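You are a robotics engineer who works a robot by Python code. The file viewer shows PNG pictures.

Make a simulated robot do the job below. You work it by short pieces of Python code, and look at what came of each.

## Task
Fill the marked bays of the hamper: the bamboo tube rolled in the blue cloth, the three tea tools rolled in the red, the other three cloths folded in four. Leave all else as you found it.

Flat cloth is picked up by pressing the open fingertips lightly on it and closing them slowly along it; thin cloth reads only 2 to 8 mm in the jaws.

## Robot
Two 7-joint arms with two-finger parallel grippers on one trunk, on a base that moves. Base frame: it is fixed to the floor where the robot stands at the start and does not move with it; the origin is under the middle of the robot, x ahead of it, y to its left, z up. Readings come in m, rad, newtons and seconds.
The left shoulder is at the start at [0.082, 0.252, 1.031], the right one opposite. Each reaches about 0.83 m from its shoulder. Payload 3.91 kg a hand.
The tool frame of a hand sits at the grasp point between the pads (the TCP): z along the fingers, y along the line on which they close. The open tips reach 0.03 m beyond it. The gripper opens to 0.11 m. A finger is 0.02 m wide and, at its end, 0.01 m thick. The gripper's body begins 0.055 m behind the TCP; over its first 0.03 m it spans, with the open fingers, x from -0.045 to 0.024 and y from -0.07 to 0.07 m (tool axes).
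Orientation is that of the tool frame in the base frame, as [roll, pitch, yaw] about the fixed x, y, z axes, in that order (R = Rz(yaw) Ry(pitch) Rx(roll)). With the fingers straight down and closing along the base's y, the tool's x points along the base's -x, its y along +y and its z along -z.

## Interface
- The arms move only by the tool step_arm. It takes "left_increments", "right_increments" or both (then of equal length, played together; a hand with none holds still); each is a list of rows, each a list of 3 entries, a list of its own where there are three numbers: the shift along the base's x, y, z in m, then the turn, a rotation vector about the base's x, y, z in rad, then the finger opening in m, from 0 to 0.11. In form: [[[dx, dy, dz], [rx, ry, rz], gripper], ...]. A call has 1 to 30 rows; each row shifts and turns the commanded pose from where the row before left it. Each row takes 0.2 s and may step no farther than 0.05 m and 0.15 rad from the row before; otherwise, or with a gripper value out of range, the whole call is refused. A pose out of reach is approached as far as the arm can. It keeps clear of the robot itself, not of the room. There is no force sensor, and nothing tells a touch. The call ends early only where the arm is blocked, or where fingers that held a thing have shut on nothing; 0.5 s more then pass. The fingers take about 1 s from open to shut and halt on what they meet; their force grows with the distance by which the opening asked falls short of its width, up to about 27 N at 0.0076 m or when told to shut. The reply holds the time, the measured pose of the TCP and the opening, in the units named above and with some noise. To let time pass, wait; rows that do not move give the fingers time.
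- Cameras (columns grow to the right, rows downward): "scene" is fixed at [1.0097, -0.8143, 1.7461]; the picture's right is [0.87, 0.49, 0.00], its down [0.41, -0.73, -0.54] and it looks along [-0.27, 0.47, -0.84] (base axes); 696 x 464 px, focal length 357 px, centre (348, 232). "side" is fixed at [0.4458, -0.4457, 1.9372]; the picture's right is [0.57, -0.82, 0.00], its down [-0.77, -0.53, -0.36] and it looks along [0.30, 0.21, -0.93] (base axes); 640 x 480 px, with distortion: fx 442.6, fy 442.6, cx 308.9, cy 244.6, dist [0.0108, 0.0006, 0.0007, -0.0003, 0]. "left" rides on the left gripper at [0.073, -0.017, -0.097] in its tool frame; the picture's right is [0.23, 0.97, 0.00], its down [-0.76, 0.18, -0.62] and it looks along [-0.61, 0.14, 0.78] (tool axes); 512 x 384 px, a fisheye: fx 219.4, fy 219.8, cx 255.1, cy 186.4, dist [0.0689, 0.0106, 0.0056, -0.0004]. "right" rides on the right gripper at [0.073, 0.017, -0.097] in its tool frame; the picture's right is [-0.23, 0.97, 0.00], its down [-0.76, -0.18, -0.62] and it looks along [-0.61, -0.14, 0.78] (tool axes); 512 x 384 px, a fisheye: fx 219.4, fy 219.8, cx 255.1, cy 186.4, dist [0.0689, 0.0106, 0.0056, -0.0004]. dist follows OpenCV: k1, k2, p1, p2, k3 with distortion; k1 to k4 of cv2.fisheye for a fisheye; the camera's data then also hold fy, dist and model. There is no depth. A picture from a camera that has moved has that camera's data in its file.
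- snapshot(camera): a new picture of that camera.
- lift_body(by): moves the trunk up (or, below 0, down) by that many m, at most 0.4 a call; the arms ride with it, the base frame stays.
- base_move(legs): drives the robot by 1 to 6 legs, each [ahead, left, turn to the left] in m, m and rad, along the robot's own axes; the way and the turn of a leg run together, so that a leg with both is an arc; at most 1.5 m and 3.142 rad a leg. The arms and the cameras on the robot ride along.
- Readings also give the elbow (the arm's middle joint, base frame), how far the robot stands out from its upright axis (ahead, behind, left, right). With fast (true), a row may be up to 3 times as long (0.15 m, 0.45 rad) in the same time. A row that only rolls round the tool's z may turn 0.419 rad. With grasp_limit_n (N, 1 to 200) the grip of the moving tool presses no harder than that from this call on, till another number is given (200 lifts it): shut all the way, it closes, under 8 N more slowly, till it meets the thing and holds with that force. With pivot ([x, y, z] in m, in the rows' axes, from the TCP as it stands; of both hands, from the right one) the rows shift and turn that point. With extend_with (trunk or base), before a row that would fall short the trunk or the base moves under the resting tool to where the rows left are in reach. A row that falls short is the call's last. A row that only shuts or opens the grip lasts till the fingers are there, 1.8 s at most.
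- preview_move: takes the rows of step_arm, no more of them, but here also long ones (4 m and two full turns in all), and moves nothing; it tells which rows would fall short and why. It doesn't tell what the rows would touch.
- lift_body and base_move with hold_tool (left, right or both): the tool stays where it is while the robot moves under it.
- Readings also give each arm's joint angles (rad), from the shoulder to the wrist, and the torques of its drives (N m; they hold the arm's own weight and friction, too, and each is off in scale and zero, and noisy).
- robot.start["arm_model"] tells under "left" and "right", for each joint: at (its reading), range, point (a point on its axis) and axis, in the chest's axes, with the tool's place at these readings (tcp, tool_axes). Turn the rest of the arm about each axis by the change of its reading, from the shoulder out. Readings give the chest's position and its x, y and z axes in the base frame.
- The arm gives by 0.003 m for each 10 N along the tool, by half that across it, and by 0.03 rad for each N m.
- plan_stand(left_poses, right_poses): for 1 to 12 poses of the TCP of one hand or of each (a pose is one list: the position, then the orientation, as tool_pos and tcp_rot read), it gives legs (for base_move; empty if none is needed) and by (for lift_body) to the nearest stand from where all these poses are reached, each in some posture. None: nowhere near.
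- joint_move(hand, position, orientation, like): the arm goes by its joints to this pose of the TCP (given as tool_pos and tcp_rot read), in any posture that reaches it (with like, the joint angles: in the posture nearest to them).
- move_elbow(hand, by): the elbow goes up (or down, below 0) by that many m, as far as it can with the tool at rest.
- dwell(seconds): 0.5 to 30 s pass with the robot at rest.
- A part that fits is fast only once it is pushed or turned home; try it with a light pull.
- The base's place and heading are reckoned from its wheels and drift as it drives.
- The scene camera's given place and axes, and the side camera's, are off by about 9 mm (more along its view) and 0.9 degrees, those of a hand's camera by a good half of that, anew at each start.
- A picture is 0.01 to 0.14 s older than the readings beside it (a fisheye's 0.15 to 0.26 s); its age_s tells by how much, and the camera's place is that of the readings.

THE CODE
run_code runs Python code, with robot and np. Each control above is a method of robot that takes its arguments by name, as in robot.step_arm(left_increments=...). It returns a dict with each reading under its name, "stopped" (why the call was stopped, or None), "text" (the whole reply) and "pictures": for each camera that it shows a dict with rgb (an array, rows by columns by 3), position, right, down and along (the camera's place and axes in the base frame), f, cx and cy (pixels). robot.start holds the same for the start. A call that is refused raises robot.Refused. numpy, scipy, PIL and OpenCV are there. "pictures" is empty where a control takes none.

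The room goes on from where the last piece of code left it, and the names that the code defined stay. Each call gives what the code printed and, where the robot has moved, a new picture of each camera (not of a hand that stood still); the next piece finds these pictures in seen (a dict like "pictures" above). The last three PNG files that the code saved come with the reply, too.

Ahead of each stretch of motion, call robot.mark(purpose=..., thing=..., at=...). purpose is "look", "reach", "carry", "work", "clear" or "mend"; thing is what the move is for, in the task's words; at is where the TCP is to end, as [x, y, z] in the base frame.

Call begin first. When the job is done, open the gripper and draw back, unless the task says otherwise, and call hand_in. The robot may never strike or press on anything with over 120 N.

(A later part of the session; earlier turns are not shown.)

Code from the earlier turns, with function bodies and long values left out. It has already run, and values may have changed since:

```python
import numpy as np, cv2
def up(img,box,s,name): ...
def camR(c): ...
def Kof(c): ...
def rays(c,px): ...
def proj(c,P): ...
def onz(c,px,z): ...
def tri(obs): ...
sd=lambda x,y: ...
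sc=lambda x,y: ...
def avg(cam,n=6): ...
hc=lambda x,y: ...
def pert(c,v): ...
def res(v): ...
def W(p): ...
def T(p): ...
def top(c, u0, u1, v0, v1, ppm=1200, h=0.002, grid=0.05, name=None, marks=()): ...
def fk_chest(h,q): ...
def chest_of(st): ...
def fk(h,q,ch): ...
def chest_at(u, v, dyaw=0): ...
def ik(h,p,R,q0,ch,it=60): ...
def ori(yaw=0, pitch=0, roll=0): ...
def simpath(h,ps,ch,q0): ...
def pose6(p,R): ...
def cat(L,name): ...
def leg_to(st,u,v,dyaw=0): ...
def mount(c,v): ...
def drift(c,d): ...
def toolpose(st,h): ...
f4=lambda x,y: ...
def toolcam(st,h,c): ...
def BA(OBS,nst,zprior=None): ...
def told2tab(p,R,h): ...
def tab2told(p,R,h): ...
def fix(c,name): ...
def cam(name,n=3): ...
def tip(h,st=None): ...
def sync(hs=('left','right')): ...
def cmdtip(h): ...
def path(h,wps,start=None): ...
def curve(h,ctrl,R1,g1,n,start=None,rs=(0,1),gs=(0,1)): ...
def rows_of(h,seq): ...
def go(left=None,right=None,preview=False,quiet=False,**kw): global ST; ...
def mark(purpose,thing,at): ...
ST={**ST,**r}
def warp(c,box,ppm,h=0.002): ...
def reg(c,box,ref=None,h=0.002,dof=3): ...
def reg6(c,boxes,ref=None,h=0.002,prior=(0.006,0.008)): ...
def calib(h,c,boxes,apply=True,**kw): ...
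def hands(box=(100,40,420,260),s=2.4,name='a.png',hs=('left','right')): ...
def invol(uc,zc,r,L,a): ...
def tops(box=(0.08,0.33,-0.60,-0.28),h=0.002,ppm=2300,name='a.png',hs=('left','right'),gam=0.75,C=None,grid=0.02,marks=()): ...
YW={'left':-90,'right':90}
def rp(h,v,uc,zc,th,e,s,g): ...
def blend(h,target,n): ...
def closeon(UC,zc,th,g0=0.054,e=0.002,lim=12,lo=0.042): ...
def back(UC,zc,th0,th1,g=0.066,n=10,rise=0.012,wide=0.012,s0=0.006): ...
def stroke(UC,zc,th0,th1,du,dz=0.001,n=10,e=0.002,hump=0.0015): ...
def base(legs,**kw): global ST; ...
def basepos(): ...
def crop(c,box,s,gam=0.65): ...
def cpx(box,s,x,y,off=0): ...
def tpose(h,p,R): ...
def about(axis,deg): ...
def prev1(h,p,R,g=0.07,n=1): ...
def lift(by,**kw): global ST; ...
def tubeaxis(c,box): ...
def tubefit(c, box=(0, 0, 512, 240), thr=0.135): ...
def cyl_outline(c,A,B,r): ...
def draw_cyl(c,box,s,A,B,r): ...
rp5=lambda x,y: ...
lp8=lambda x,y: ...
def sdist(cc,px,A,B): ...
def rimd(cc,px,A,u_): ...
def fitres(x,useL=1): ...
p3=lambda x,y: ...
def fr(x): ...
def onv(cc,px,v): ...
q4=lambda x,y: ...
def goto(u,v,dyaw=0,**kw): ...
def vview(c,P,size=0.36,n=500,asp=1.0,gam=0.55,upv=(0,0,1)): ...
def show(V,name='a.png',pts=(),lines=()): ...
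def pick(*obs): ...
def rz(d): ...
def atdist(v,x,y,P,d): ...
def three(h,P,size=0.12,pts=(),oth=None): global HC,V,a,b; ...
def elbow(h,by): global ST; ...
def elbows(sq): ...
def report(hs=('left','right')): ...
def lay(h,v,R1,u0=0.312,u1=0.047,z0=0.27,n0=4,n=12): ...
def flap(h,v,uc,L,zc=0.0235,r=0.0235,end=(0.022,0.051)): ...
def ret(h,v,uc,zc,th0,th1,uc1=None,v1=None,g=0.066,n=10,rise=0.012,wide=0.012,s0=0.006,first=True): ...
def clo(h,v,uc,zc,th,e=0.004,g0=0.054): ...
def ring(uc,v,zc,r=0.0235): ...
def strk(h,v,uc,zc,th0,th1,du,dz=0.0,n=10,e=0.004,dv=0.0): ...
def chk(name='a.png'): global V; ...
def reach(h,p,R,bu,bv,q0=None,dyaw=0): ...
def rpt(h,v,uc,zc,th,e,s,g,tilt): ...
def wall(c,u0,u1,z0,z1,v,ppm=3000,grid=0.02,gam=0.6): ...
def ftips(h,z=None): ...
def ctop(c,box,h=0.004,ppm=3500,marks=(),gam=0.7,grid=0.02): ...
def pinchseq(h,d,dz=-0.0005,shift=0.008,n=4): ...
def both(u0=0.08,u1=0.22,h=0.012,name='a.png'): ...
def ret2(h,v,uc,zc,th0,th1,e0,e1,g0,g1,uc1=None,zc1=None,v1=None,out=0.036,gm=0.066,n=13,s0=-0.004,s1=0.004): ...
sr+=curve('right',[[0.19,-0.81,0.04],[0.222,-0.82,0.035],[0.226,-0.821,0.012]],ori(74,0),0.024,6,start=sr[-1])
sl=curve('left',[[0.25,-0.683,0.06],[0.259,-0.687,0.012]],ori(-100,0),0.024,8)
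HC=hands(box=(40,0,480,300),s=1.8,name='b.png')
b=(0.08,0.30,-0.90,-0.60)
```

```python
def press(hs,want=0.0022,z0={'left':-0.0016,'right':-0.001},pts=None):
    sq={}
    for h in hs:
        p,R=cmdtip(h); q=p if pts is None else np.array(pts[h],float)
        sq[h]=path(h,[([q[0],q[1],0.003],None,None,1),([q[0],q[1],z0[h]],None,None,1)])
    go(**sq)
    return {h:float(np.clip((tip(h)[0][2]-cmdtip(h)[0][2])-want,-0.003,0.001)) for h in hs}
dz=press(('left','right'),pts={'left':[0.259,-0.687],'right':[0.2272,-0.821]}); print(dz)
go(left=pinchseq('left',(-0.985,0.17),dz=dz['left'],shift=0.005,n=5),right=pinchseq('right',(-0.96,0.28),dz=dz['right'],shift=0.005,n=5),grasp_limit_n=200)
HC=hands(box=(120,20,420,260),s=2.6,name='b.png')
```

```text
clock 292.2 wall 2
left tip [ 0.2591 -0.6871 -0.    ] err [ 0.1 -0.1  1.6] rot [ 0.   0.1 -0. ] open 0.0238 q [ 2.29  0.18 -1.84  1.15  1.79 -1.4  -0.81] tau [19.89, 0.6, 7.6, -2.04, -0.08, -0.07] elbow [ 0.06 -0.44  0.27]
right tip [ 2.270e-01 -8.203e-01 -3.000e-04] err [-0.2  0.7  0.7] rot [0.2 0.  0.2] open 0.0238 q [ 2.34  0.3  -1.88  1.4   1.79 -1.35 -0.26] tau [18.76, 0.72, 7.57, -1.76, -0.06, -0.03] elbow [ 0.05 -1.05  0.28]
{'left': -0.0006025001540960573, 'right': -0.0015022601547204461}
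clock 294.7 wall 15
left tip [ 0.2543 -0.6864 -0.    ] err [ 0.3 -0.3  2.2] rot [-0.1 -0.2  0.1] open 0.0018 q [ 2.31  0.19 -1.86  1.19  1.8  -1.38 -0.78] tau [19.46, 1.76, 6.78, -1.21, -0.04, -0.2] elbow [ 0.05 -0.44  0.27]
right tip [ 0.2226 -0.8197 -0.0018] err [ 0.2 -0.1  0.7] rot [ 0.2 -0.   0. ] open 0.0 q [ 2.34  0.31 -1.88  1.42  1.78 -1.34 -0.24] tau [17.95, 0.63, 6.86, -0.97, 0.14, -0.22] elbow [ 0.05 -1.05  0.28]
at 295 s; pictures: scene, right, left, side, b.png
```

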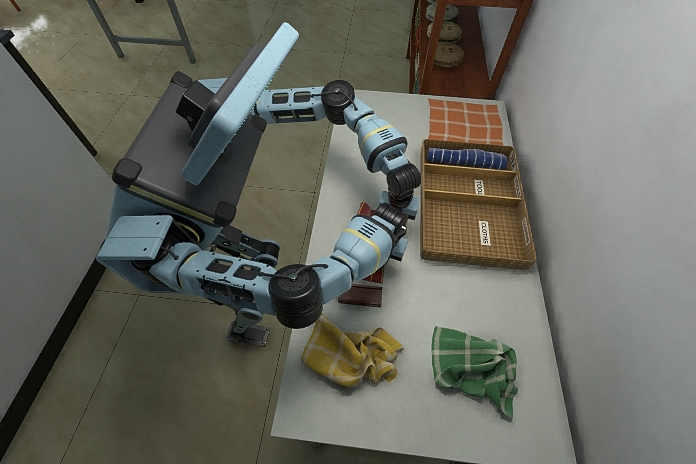

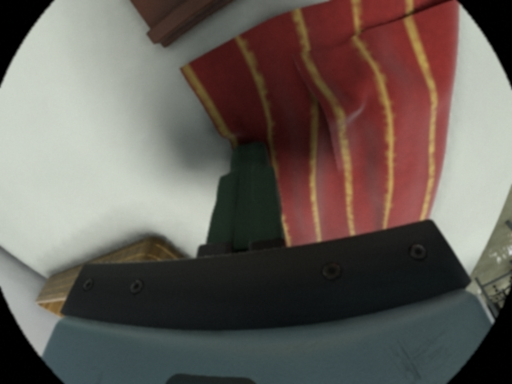

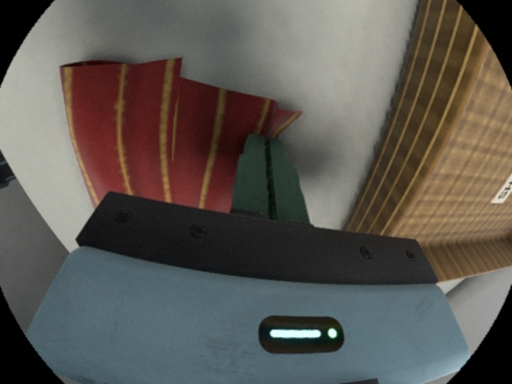

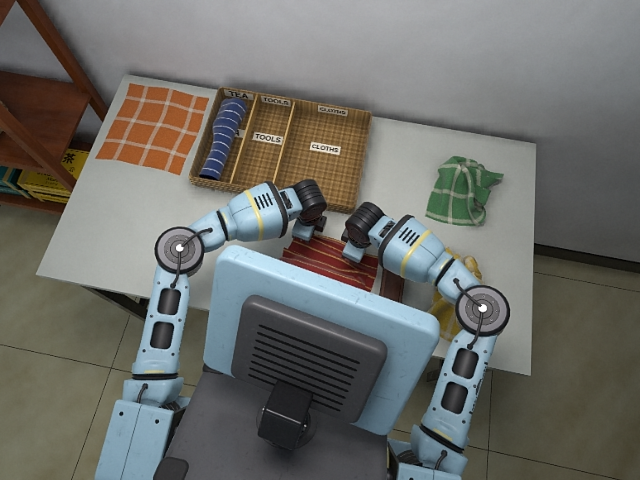

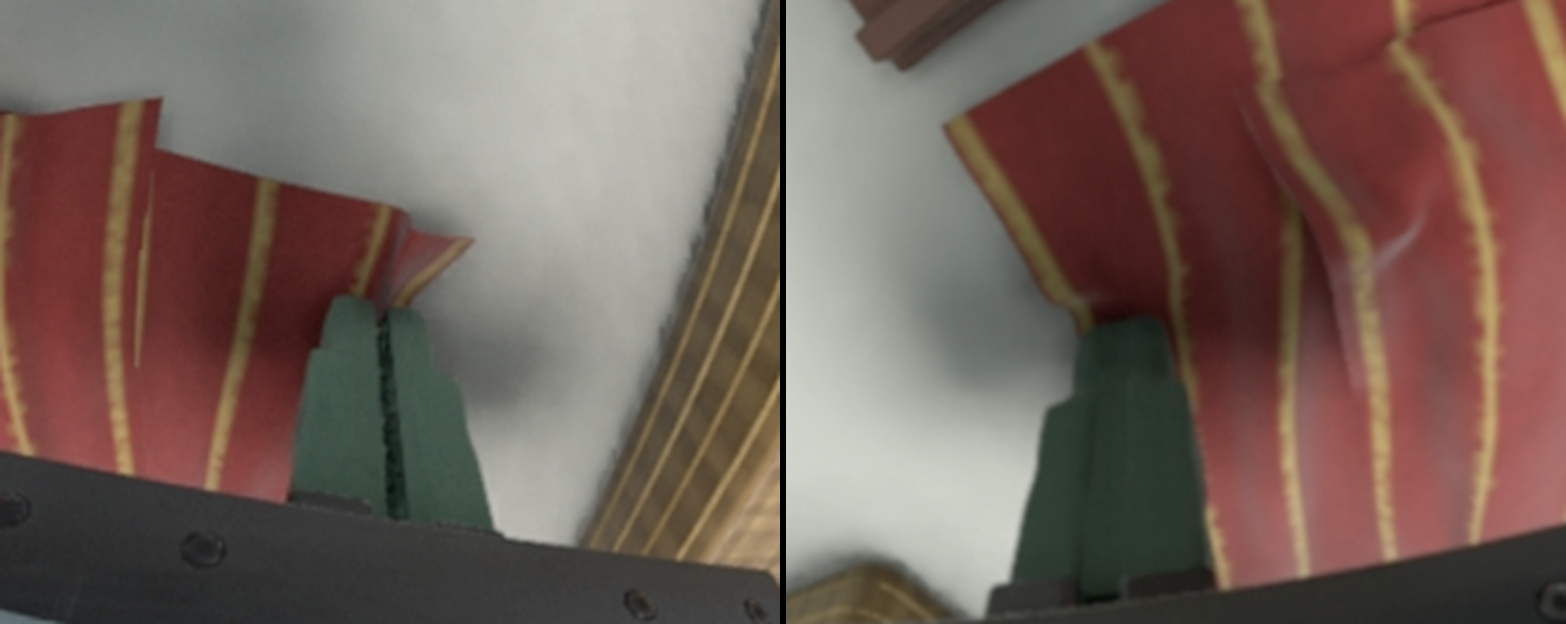

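```python
mark('mend','far edge of the red cloth',[0.222,-0.82,0.0])
go(right=path('right',[([0.2255,-0.8205,-0.0028],None,0.026,3),([0.2255,-0.8205,-0.0045],None,0.026,1)]))
HC['right']=cam('right')
cat([crop(HC['right'],(120,20,420,260),2.6),ctop(HC['right'],(0.14,0.28,-0.90,-0.74),0.0,4000,marks=ftips('right'))],'a.png')
```

```text
clock 295.7 wall 6
right tip [ 0.2249 -0.8201 -0.0018] err [-0.6  0.4  2.7] rot [ 0.2 -0.   0.2] open 0.0262 q [ 2.34  0.31 -1.88  1.4   1.78 -1.34 -0.25] tau [16.88, -0.29, 6.56, -1.58, -0.15, -0.01] elbow [ 0.05 -1.05  0.28]
at 296 s; pictures: scene, right, side, a.png
```

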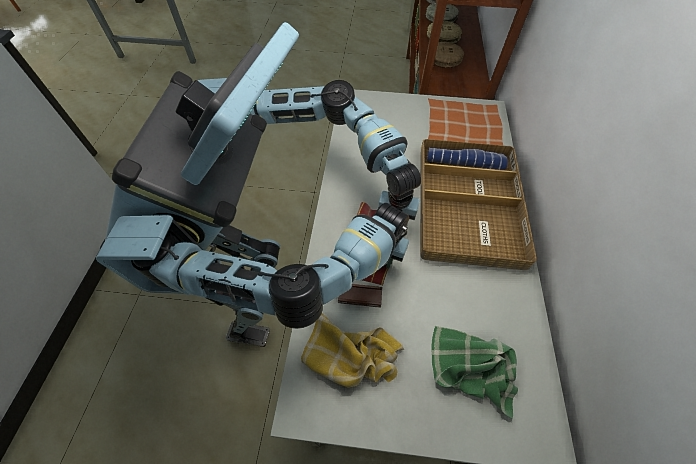

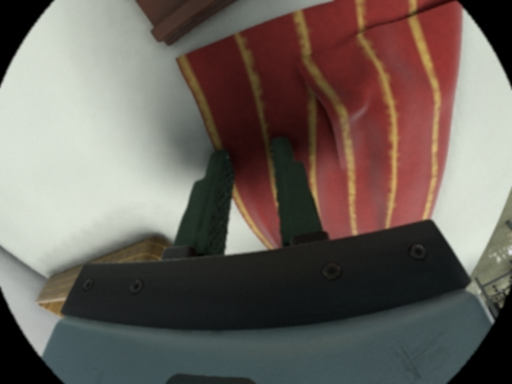

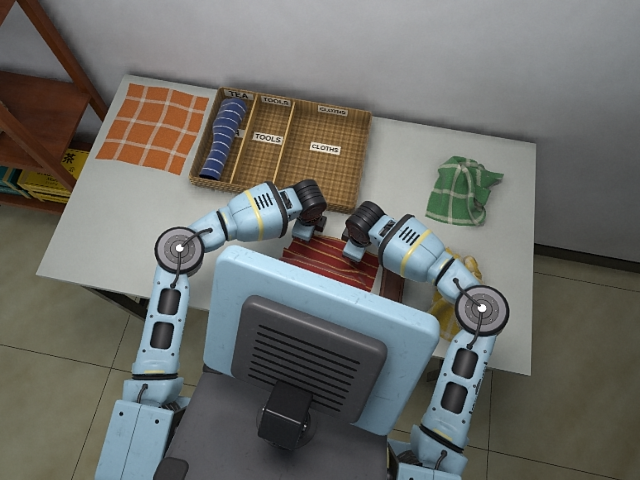

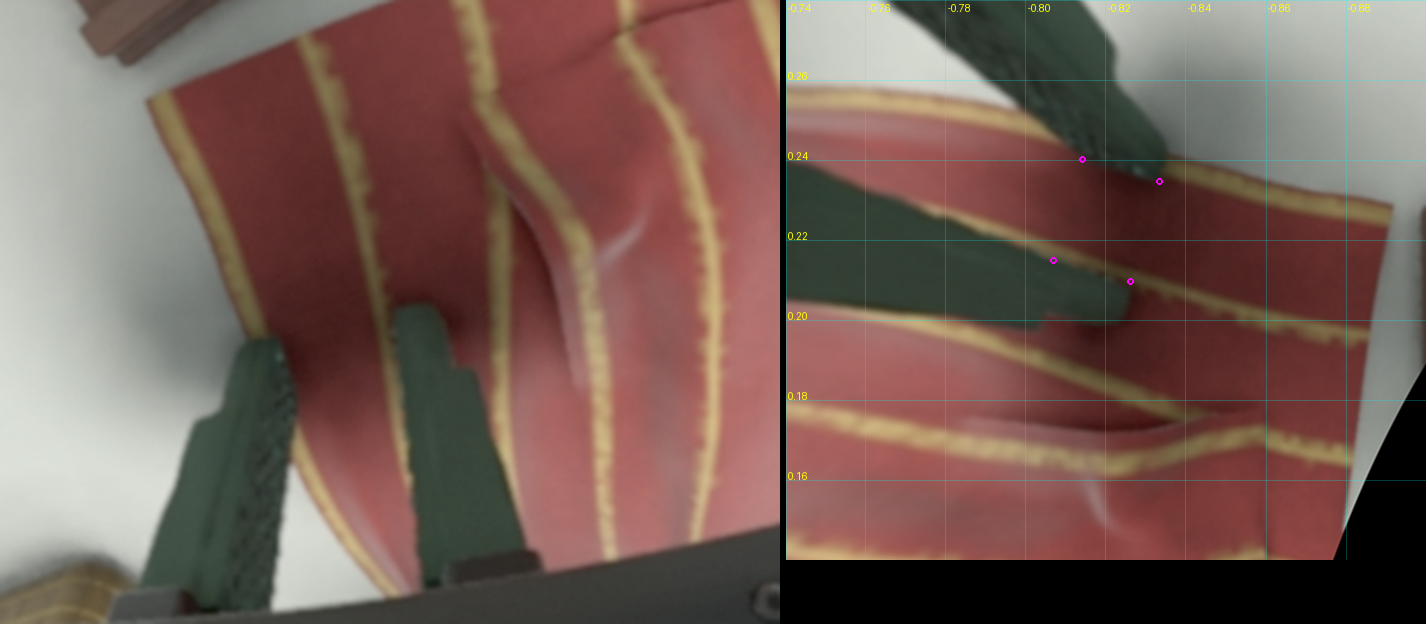

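```python
go(right=pinchseq('right',(-0.96,0.28),dz=0.0,shift=0.005,n=5),grasp_limit_n=200)
assert all(0.0012<ST[h+'_opening']<0.009 for h in('left','right'))
mark('work','red cloth round the tea tools',[0.107,-0.736,0.022])
def tilt(h,yaw,th):  # yaw about the vertical after pitching about the closing line's normal
    return rz(yaw)@ori(YW[h],th)
pl=[(0.250,0.014),(0.238,0.036),(0.218,0.054),(0.192,0.063),(0.165,0.062),(0.142,0.052),(0.124,0.040),(0.113,0.028),(0.108,0.019)]
pr=[(0.217,0.010),(0.208,0.027),(0.193,0.041),(0.175,0.048),(0.156,0.049),(0.138,0.044),(0.123,0.037),(0.112,0.030),(0.105,0.025)]
ths=np.linspace(3,34,9)
sl=[(np.array([u,-0.686+0.018*(0.254-u)/0.146,z]),tilt('left',-10+4*i/8,ths[i]),0.0) for i,(u,z) in enumerate(pl)]
sr=[(np.array([u,-0.819+0.014*(0.22-u)/0.115,z]),tilt('right',-16+12*i/8,ths[i]),0.0) for i,(u,z) in enumerate(pr)]
elbows({'left':sl,'right':sr})
go(left=sl,right=sr,grasp_limit_n=200)
HC=hands(box=(100,10,440,260),s=2.3,name='b.png')
cs=cam('scene',3); cd=cam('side',3)
b=(0.04,0.26,-0.90,-0.60)
cat([ctop(cs,b,0.012,2400,gam=0.55),ctop(cd,b,0.012,2400,gam=0.55)],'c.png')
```

```text
clock 298.0 wall 29
right tip [ 0.2216 -0.8194 -0.0018] err [ 0.9 -0.3  2.7] rot [ 0.2 -0.3  0. ] open 0.0018 q [ 2.34  0.31 -1.88  1.43  1.77 -1.34 -0.23] tau [15.93, -0.01, 5.87, -0.58, 0.3, -0.16] elbow [ 0.05 -1.05  0.28]
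left lowest elbow (model) [ 0.05 -0.43  0.28] end elbow [ 0.02 -0.36  0.33] end q [ 2.53  0.42 -2.03  2.32  1.   -1.28  0.37] ik err 0.000
right lowest elbow (model) [ 0.05 -1.05  0.29] end elbow [ 0.03 -1.05  0.35] end q [ 2.57  0.3  -2.03  2.28  1.11 -1.35  0.56] ik err 0.000
clock 300.4 wall 30
left tip [ 0.108  -0.6683  0.0187] err [ 0.  -0.3 -0.3] rot [-0.1  0.3 -0. ] open 0.0018 q [ 2.51  0.43 -2.01  2.32  1.   -1.29  0.36] tau [14.97, 1.08, 7.25, -0.84, -0.6, -0.47] elbow [ 0.02 -0.36  0.33]
right tip [ 0.1051 -0.8041  0.0252] err [0.1 0.9 0.2] rot [ 0.1  0.1 -0.2] open 0.0018 q [ 2.57  0.3  -2.03  2.27  1.11 -1.35  0.57] tau [13.59, 1.0, 6.55, -0.84, -0.49, -0.3] elbow [ 0.03 -1.05  0.35]
at 301 s; pictures: scene, right, left, side, b.png, c.png
```

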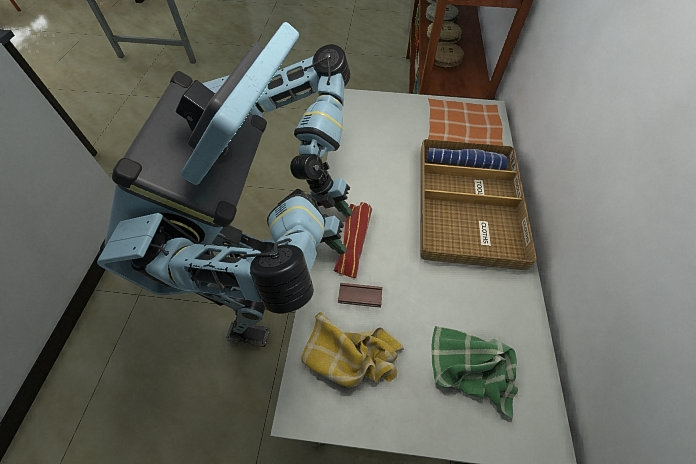

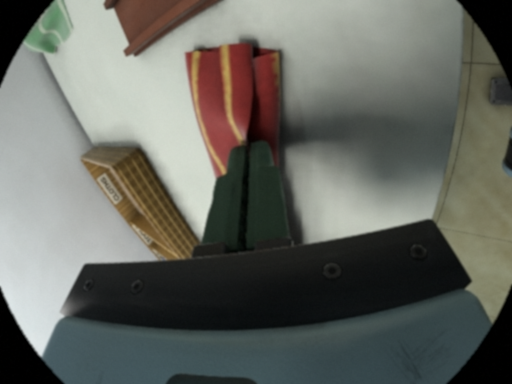

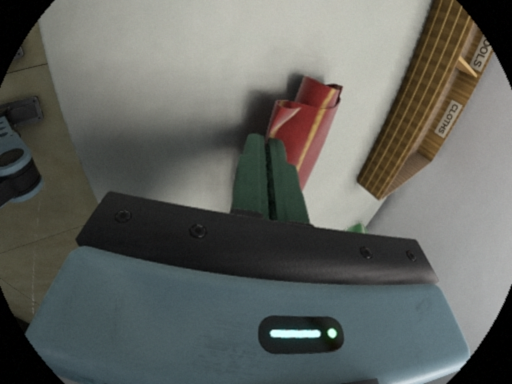

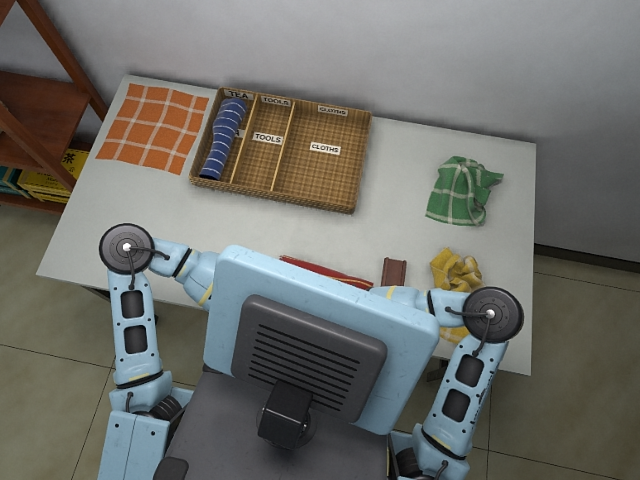

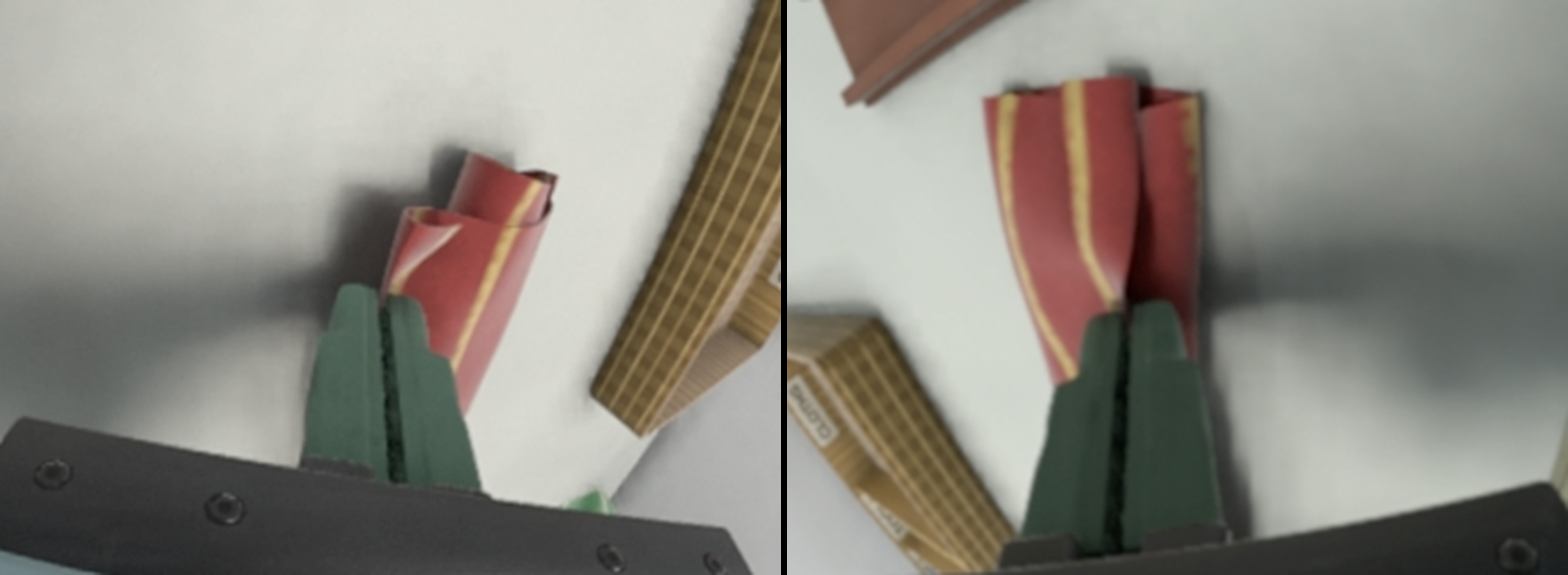

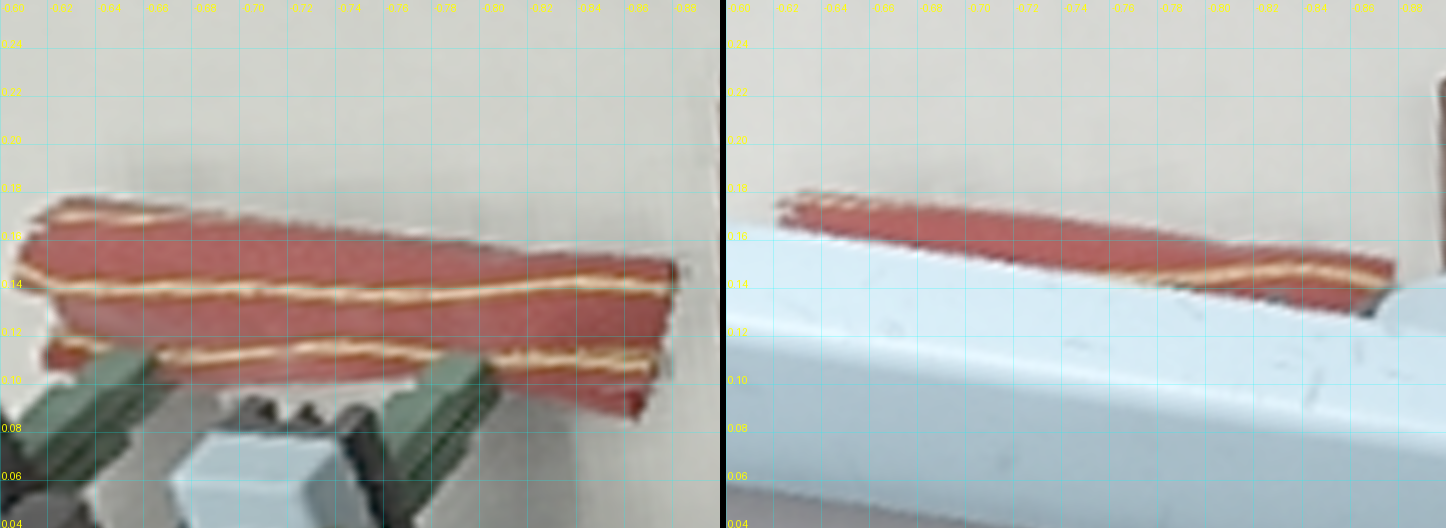

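```python
mark('work','red cloth round the tea tools',[0.097,-0.736,0.015])
sl=path('left',[([0.103,-0.668,0.0135],tilt('left',-6,42),0.0,2),([0.102,-0.668,0.0165],None,0.010,1),([0.098,-0.668,0.024],None,0.022,1)])
sr=path('right',[([0.088,-0.802,0.017],tilt('right',-4,42),0.0,2),([0.087,-0.802,0.019],None,0.010,1),([0.083,-0.802,0.025],None,0.022,1)])
go(left=sl,right=sr,grasp_limit_n=200)
mark('reach','tea tools rolled in the red cloth',[0.128,-0.752,0.003])
sl=curve('left',[[0.075,-0.665,0.05],[0.075,-0.60,0.09],[0.12,-0.50,0.11]],ori(-90,0),0.026,11,rs=(0.15,1))
sr=curve('right',[[0.06,-0.80,0.05],[0.09,-0.77,0.075],[0.126,-0.752,0.045]],rz(-7)@ori(90,0,10),0.085,11,rs=(0.15,1),gs=(0.3,1))
go(left=sl,right=sr)
HC=hands(box=(60,0,460,280),s=2.0,name='b.png')
cs=cam('scene',3)
b=(0.04,0.22,-0.90,-0.60)
cat([ctop(HC['right'],b,0.012,2400,gam=0.55,marks=ftips('right')),ctop(cs,b,0.012,2400,gam=0.55)],'c.png')
```

```text
clock 302.2 wall 14
left tip [ 0.0982 -0.6685  0.0237] err [ 0.2 -0.5 -0.3] rot [-0.1 -0.  -0. ] open 0.022 q [ 2.49  0.39 -2.04  2.42  0.82 -1.42  0.51] tau [15.0, 1.5, 7.24, -0.31, -0.51, -0.45] elbow [ 0.03 -0.37  0.32]
right tip [ 0.0835 -0.8022  0.0252] err [ 0.5 -0.2  0.2] rot [ 0.1  0.1 -0.2] open 0.0218 q [ 2.56  0.21 -2.05  2.38  0.97 -1.5   0.77] tau [13.18, 1.46, 6.03, -0.78, -0.42, -0.5] elbow [ 0.04 -1.02  0.35]
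clock 305.0 wall 8
left tip [ 0.1198 -0.4996  0.1098] err [-0.2  0.4 -0.2] rot [-0.  -0.  -0.1] open 0.0249 q [ 2.62  0.88 -1.84  1.96  1.87 -1.55 -0.54] tau [15.21, -2.53, 8.74, -1.67, -0.2, -0.04] elbow [-0.06 -0.23  0.33]
right tip [ 0.1257 -0.7518  0.0459] err [-0.3  0.2  0.9] rot [ 0.  -0.   0.3] open 0.0847 q [ 2.41  0.36 -1.78  1.8   1.78 -1.23 -0.06] tau [16.33, -0.08, 8.46, -1.56, 0.11, 0.03] elbow [ 0.04 -1.07  0.31]
at 305 s; pictures: scene, right, left, side, b.png, c.png
```

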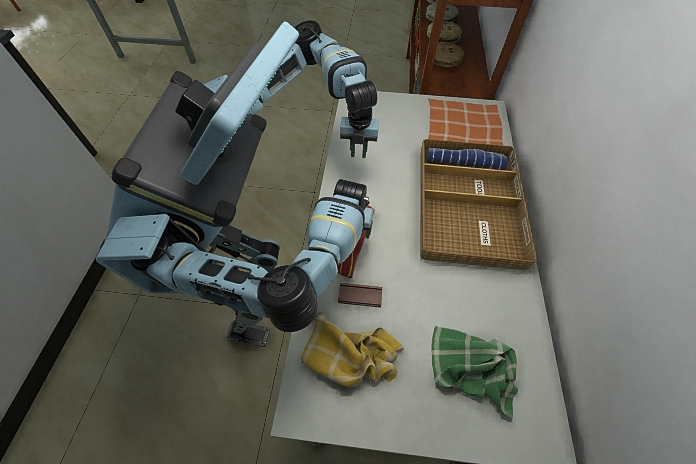

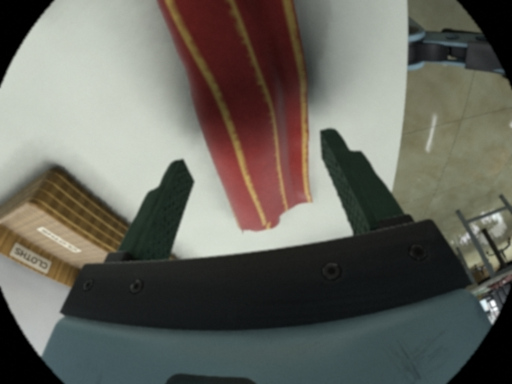

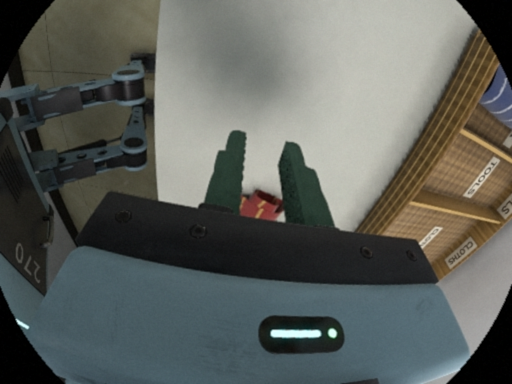

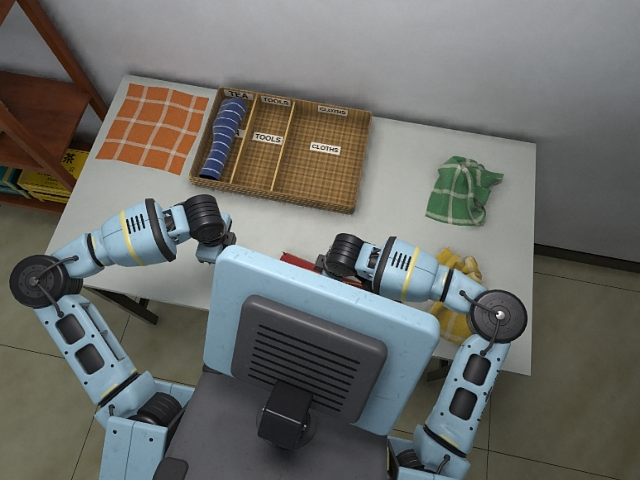

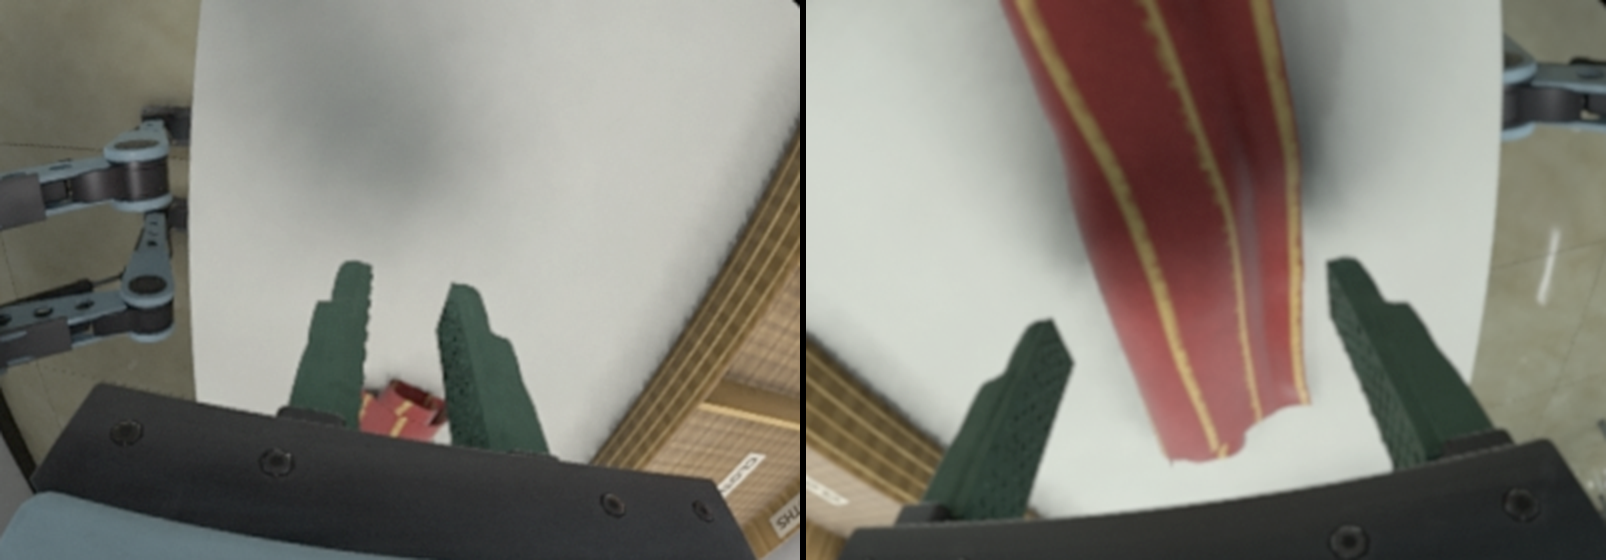

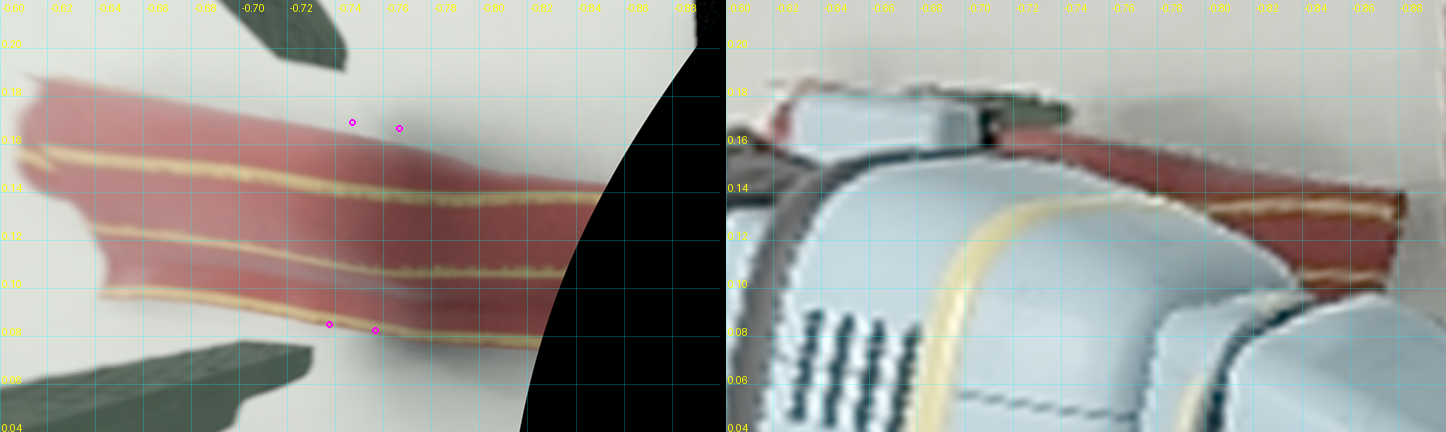

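```python
R=rz(-10)@ori(90,0,10)
sr=path('right',[([0.121,-0.752,0.02],R,0.094,2),([0.121,-0.752,0.0035],R,0.094,2),([0.133,-0.754,0.003],R,0.06,3),([0.133,-0.754,0.003],R,0.045,1),(None,R,0.0,1)])
go(right=sr,grasp_limit_n=10)
HC=hands(box=(60,0,460,280),s=2.0,name='a.png')
assert ST['right_opening']>0.015
mark('carry','tea tools rolled in the red cloth',[0.49,-0.505,0.01])
go(right=path('right',[([0.135,-0.752,0.015],R,0.0,2),([0.14,-0.745,0.05],R,0.0,2)]),grasp_limit_n=10)
HC=hands(box=(60,0,460,280),s=2.0,name='b.png')
cs=cam('scene',3)
show([vview(cs,[0.14,-0.745,0.05],0.3,700,1.0),vview(HC['left'],[0.14,-0.65,0.05],0.16,700,1.0)],'c.png')
```

```text
clock 310.3 wall 24
right tip [ 0.1333 -0.7539  0.0031] err [0.3 0.1 0.1] rot [0.  0.3 0.1] open 0.0341 q [ 2.34  0.36 -1.83  1.78  1.7  -1.17 -0.01] tau [16.86, -0.3, 8.11, -0.79, 0.06, 0.02] elbow [ 0.05 -1.06  0.28]
STOPPED stopped in row 4 (right hand): the held thing left the tool; the commanded pose is now the measured one
right tip [ 0.1403 -0.7449  0.05  ] err [ 0.3  0.1 -0. ] rot [ 0.   0.1 -0. ] open 0.0194 q [ 2.41  0.33 -1.78  1.74  1.79 -1.24 -0.04] tau [16.84, 0.88, 8.13, -1.17, -0.03, 0.2] elbow [ 0.04 -1.06  0.31]
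Traceback (most recent call last):
  File "code147", line 7, in <module>
    go(right=path('right',[([0.135,-0.752,0.015],R,0.0,2),([0.14,-0.745,0.05],R,0.0,2)]),grasp_limit_n=10)
    ~~^^^^^^^^^^^^^^^^^^^^^^^^^^^^^^^^^^^^^^^^^^^^^^^^^^^^^^^^^^^^^^^^^^^^^^^^^^^^^^^^^^^^^^^^^^^^^^^^^^^^
  File "code14", line 83, in go
    print('STOPPED',r['stopped']); report(list(RW)); sync(list(RW)); raise RuntimeError('stopped')
                                                                     ^^^^^^^^^^^^^^^^^^^^^^^^^^^^^
RuntimeError: stopped
at 312 s; pictures: scene, right, side, a.png
```

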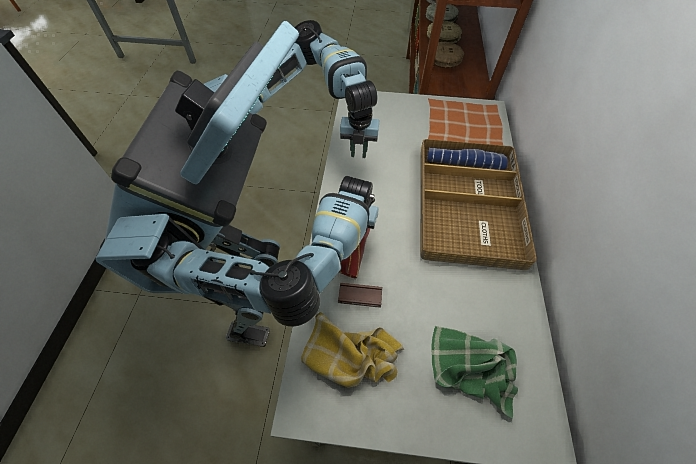

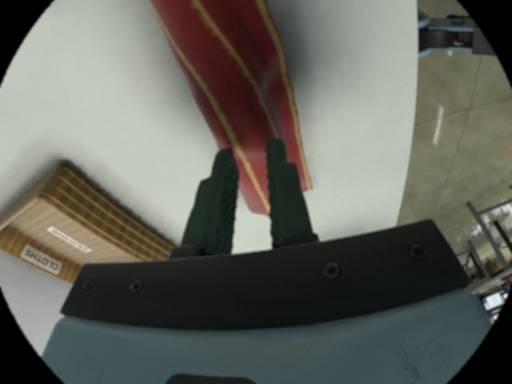

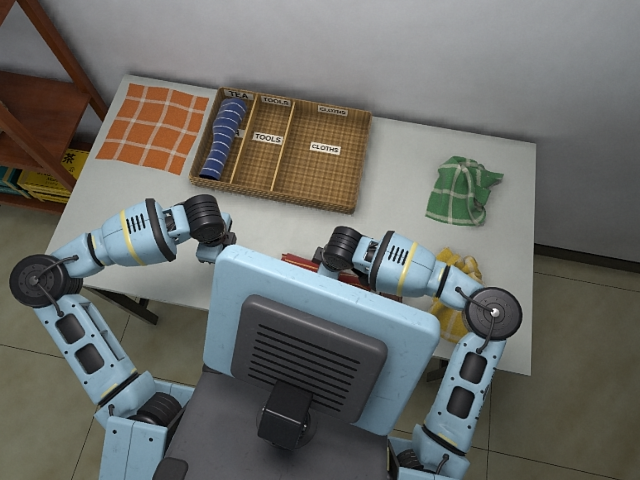

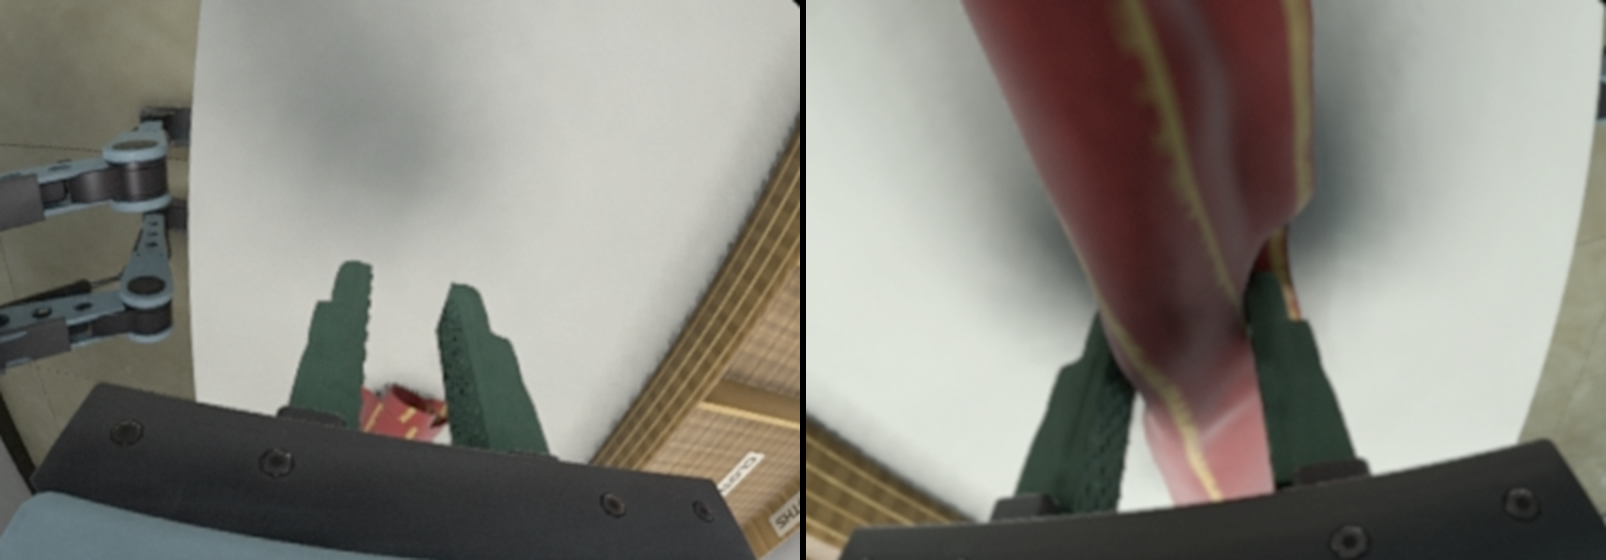

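```python
HC=hands(box=(60,0,460,280),s=2.0,name='b.png')
cs=cam('scene',3); cd=cam('side',3)
b=(0.04,0.22,-0.90,-0.60)
cat([ctop(HC['right'],b,0.012,2400,gam=0.55,marks=ftips('right')),ctop(cs,b,0.012,2400,gam=0.55)],'c.png')
show([vview(HC['left'],[0.15,-0.63,0.012],0.10,600,0.8),vview(cs,[0.115,-0.86,0.012],0.12,600,0.8)],'a.png')
print(ST['text'][:400])
```

```text
clock: 311.6
left_tool_pos: [0.6232, -0.0539, 0.9397]
left_tcp_rot: [-3.142, 0.0, 1.977]
left_opening: 0.0249
left_joint angles: [2.613, 0.883, -1.836, 1.962, 1.864, -1.548, -0.534]
left_joint torques: [15.18, -2.13, 9.05, -2.14, -0.06, -0.17, -0.14]
left_elbow: [0.3582, 0.1032, 1.1281]
right_tool_pos: [0.7392, -0.2764, 0.8775]
right_tcp_rot: [3.14, 0.175, -1.339]
right_opening: 0.0194
right_joint
at 312 s; pictures: b.png, c.png, a.png
```

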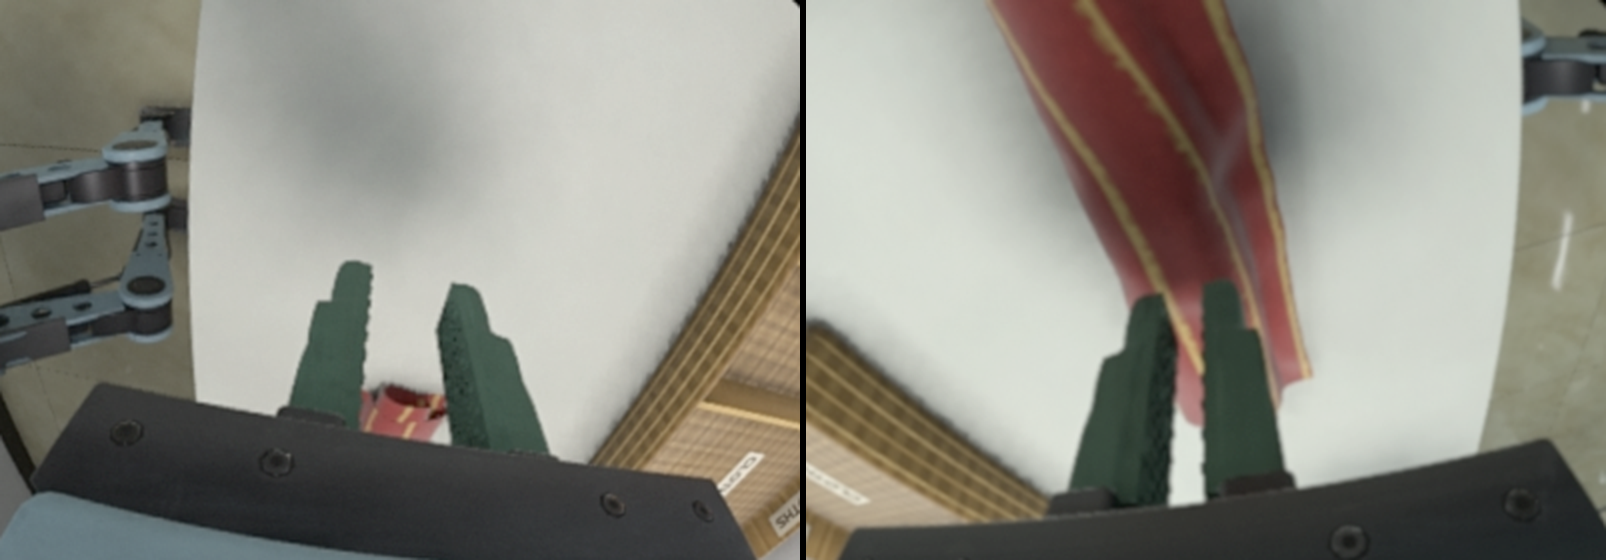

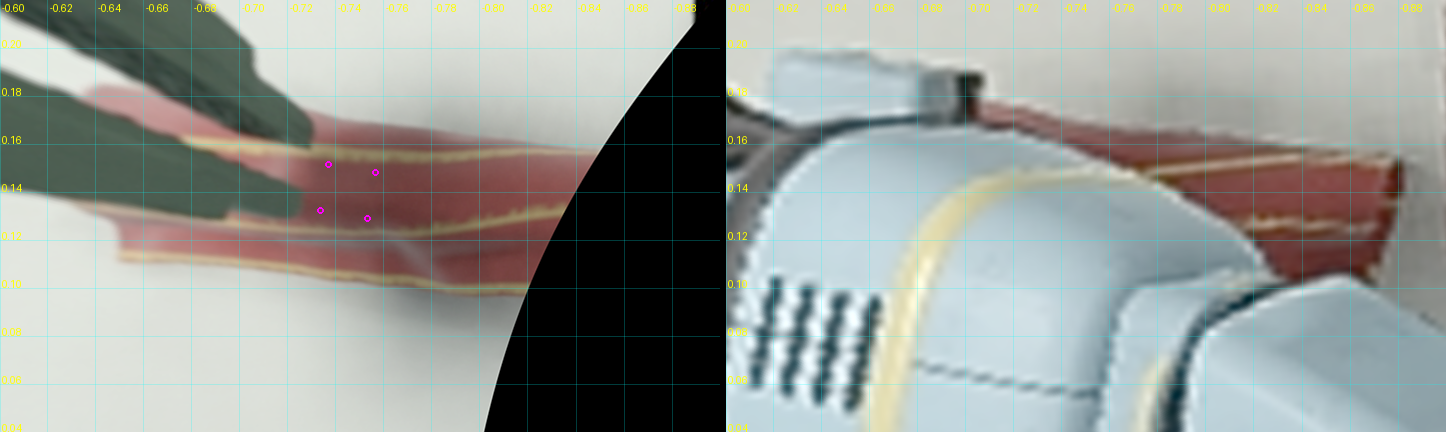

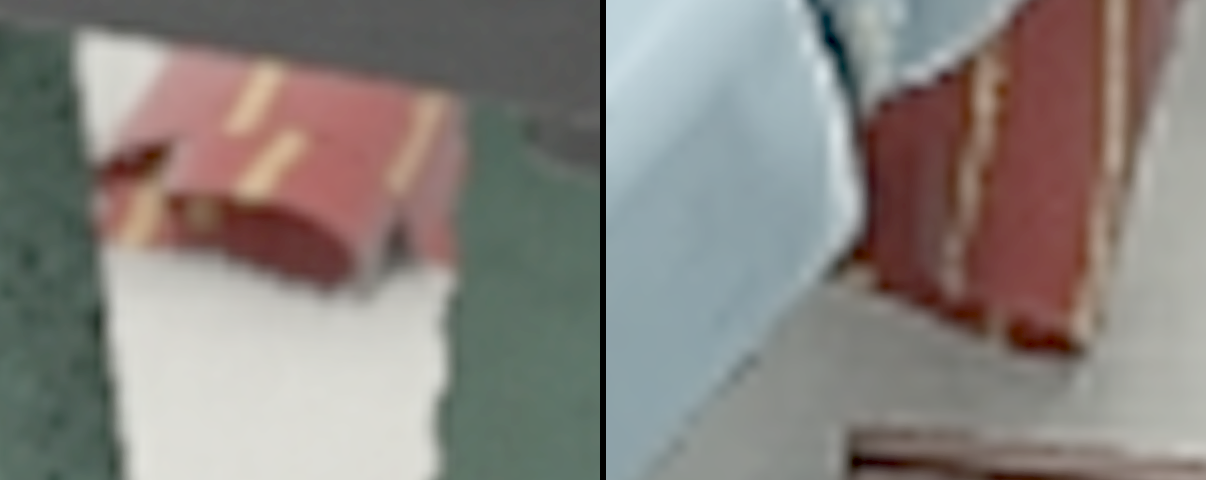

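```python
mark('mend','tea tools rolled in the red cloth',[0.135,-0.752,0.0])
R=rz(-7)@ori(90,0,0)
sr=path('right',[([0.136,-0.751,0.04],R,0.092,3),([0.135,-0.752,0.012],R,0.092,2),([0.135,-0.752,0.0],R,0.092,1)])
go(right=sr,grasp_limit_n=200)
e=tip('right')[0][2]-cmdtip('right')[0][2]
z=0.0 if e>0.0006 else -0.0008
sr=path('right',[([0.142,-0.753,z],R,0.05,3),(None,R,0.03,2),(None,R,0.012,2),(None,R,0.0,1)])
go(right=sr,grasp_limit_n=200)
HC=hands(box=(120,0,400,260),s=2.6,name='a.png',hs=('right',))
```

```text
clock 314.0 wall 9
right tip [ 1.350e-01 -7.522e-01  1.000e-04] err [ 0.  -0.2  0.1] rot [-0.  -0.1  0.2] open 0.0924 q [ 2.38  0.22 -1.87  1.67  1.76 -1.3  -0.06] tau [17.13, 0.43, 8.1, -1.35, 0.02, -0.08] elbow [ 0.05 -1.02  0.3 ]
clock 326.1 wall 62
right tip [ 1.418e-01 -7.526e-01 -7.000e-04] err [-0.2  0.4  0.1] rot [-0.  -0.   0.2] open 0.0172 q [ 2.37  0.22 -1.87  1.64  1.76 -1.31 -0.08] tau [17.43, 0.52, 7.95, -1.48, 0.02, -0.05] elbow [ 0.05 -1.02  0.29]
at 326 s; pictures: scene, right, side, a.png
```

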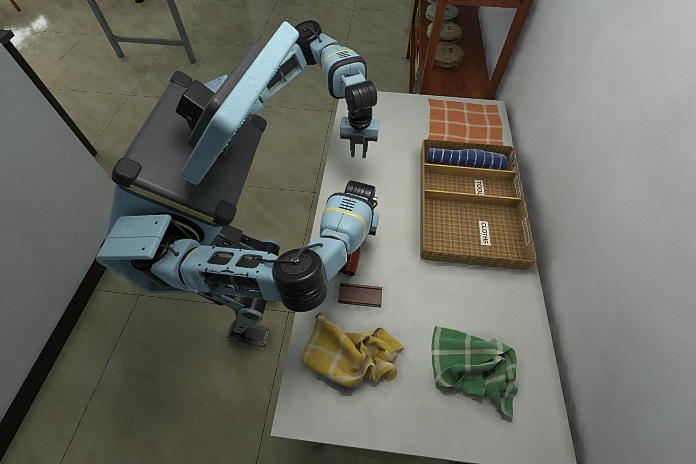

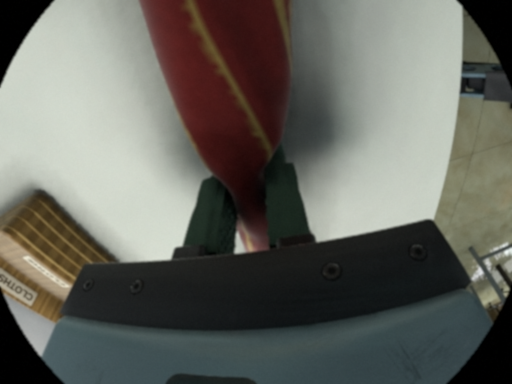

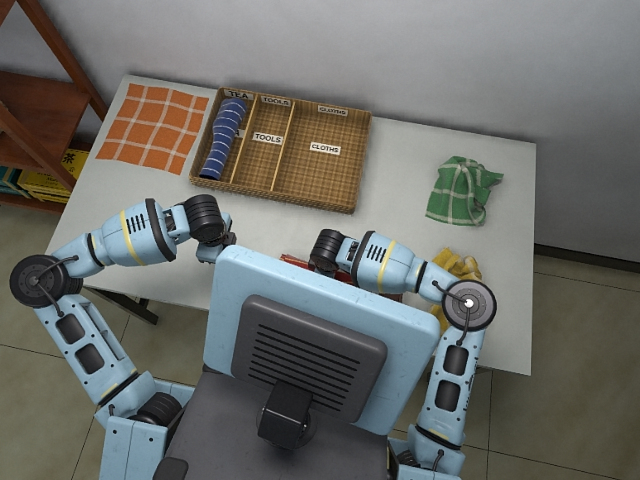

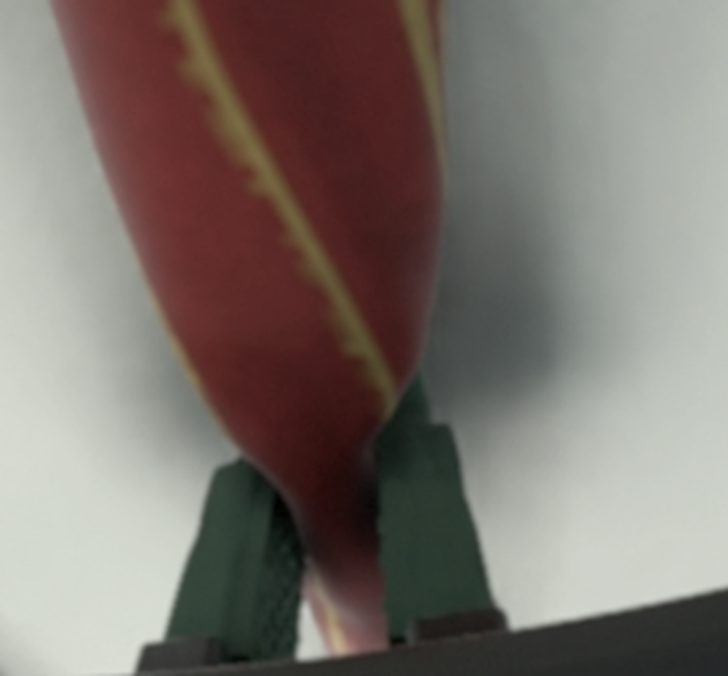

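```python
mark('carry','tea tools rolled in the red cloth',[0.49,-0.505,0.01])
go(right=path('right',[([0.142,-0.753,0.012],R,0.0,3),([0.148,-0.745,0.05],R,0.0,3)]),grasp_limit_n=200)
HC=hands(box=(60,0,460,280),s=2.0,name='b.png')
cs=cam('scene',3)
show([vview(cs,[0.14,-0.76,0.05],0.3,700,1.0),vview(HC['left'],[0.15,-0.65,0.05],0.16,700,1.0)],'c.png')
```

```text
clock 327.7 wall 10
right tip [ 0.1472 -0.7449  0.0501] err [-0.8  0.1  0.1] rot [-0.1 -0.   0.2] open 0.0172 q [ 2.43  0.21 -1.79  1.6   1.83 -1.4  -0.11] tau [18.07, 1.16, 8.22, -1.88, 0.03, -0.11] elbow [ 0.05 -1.02  0.31]
at 328 s; pictures: scene, right, side, b.png, c.png
```

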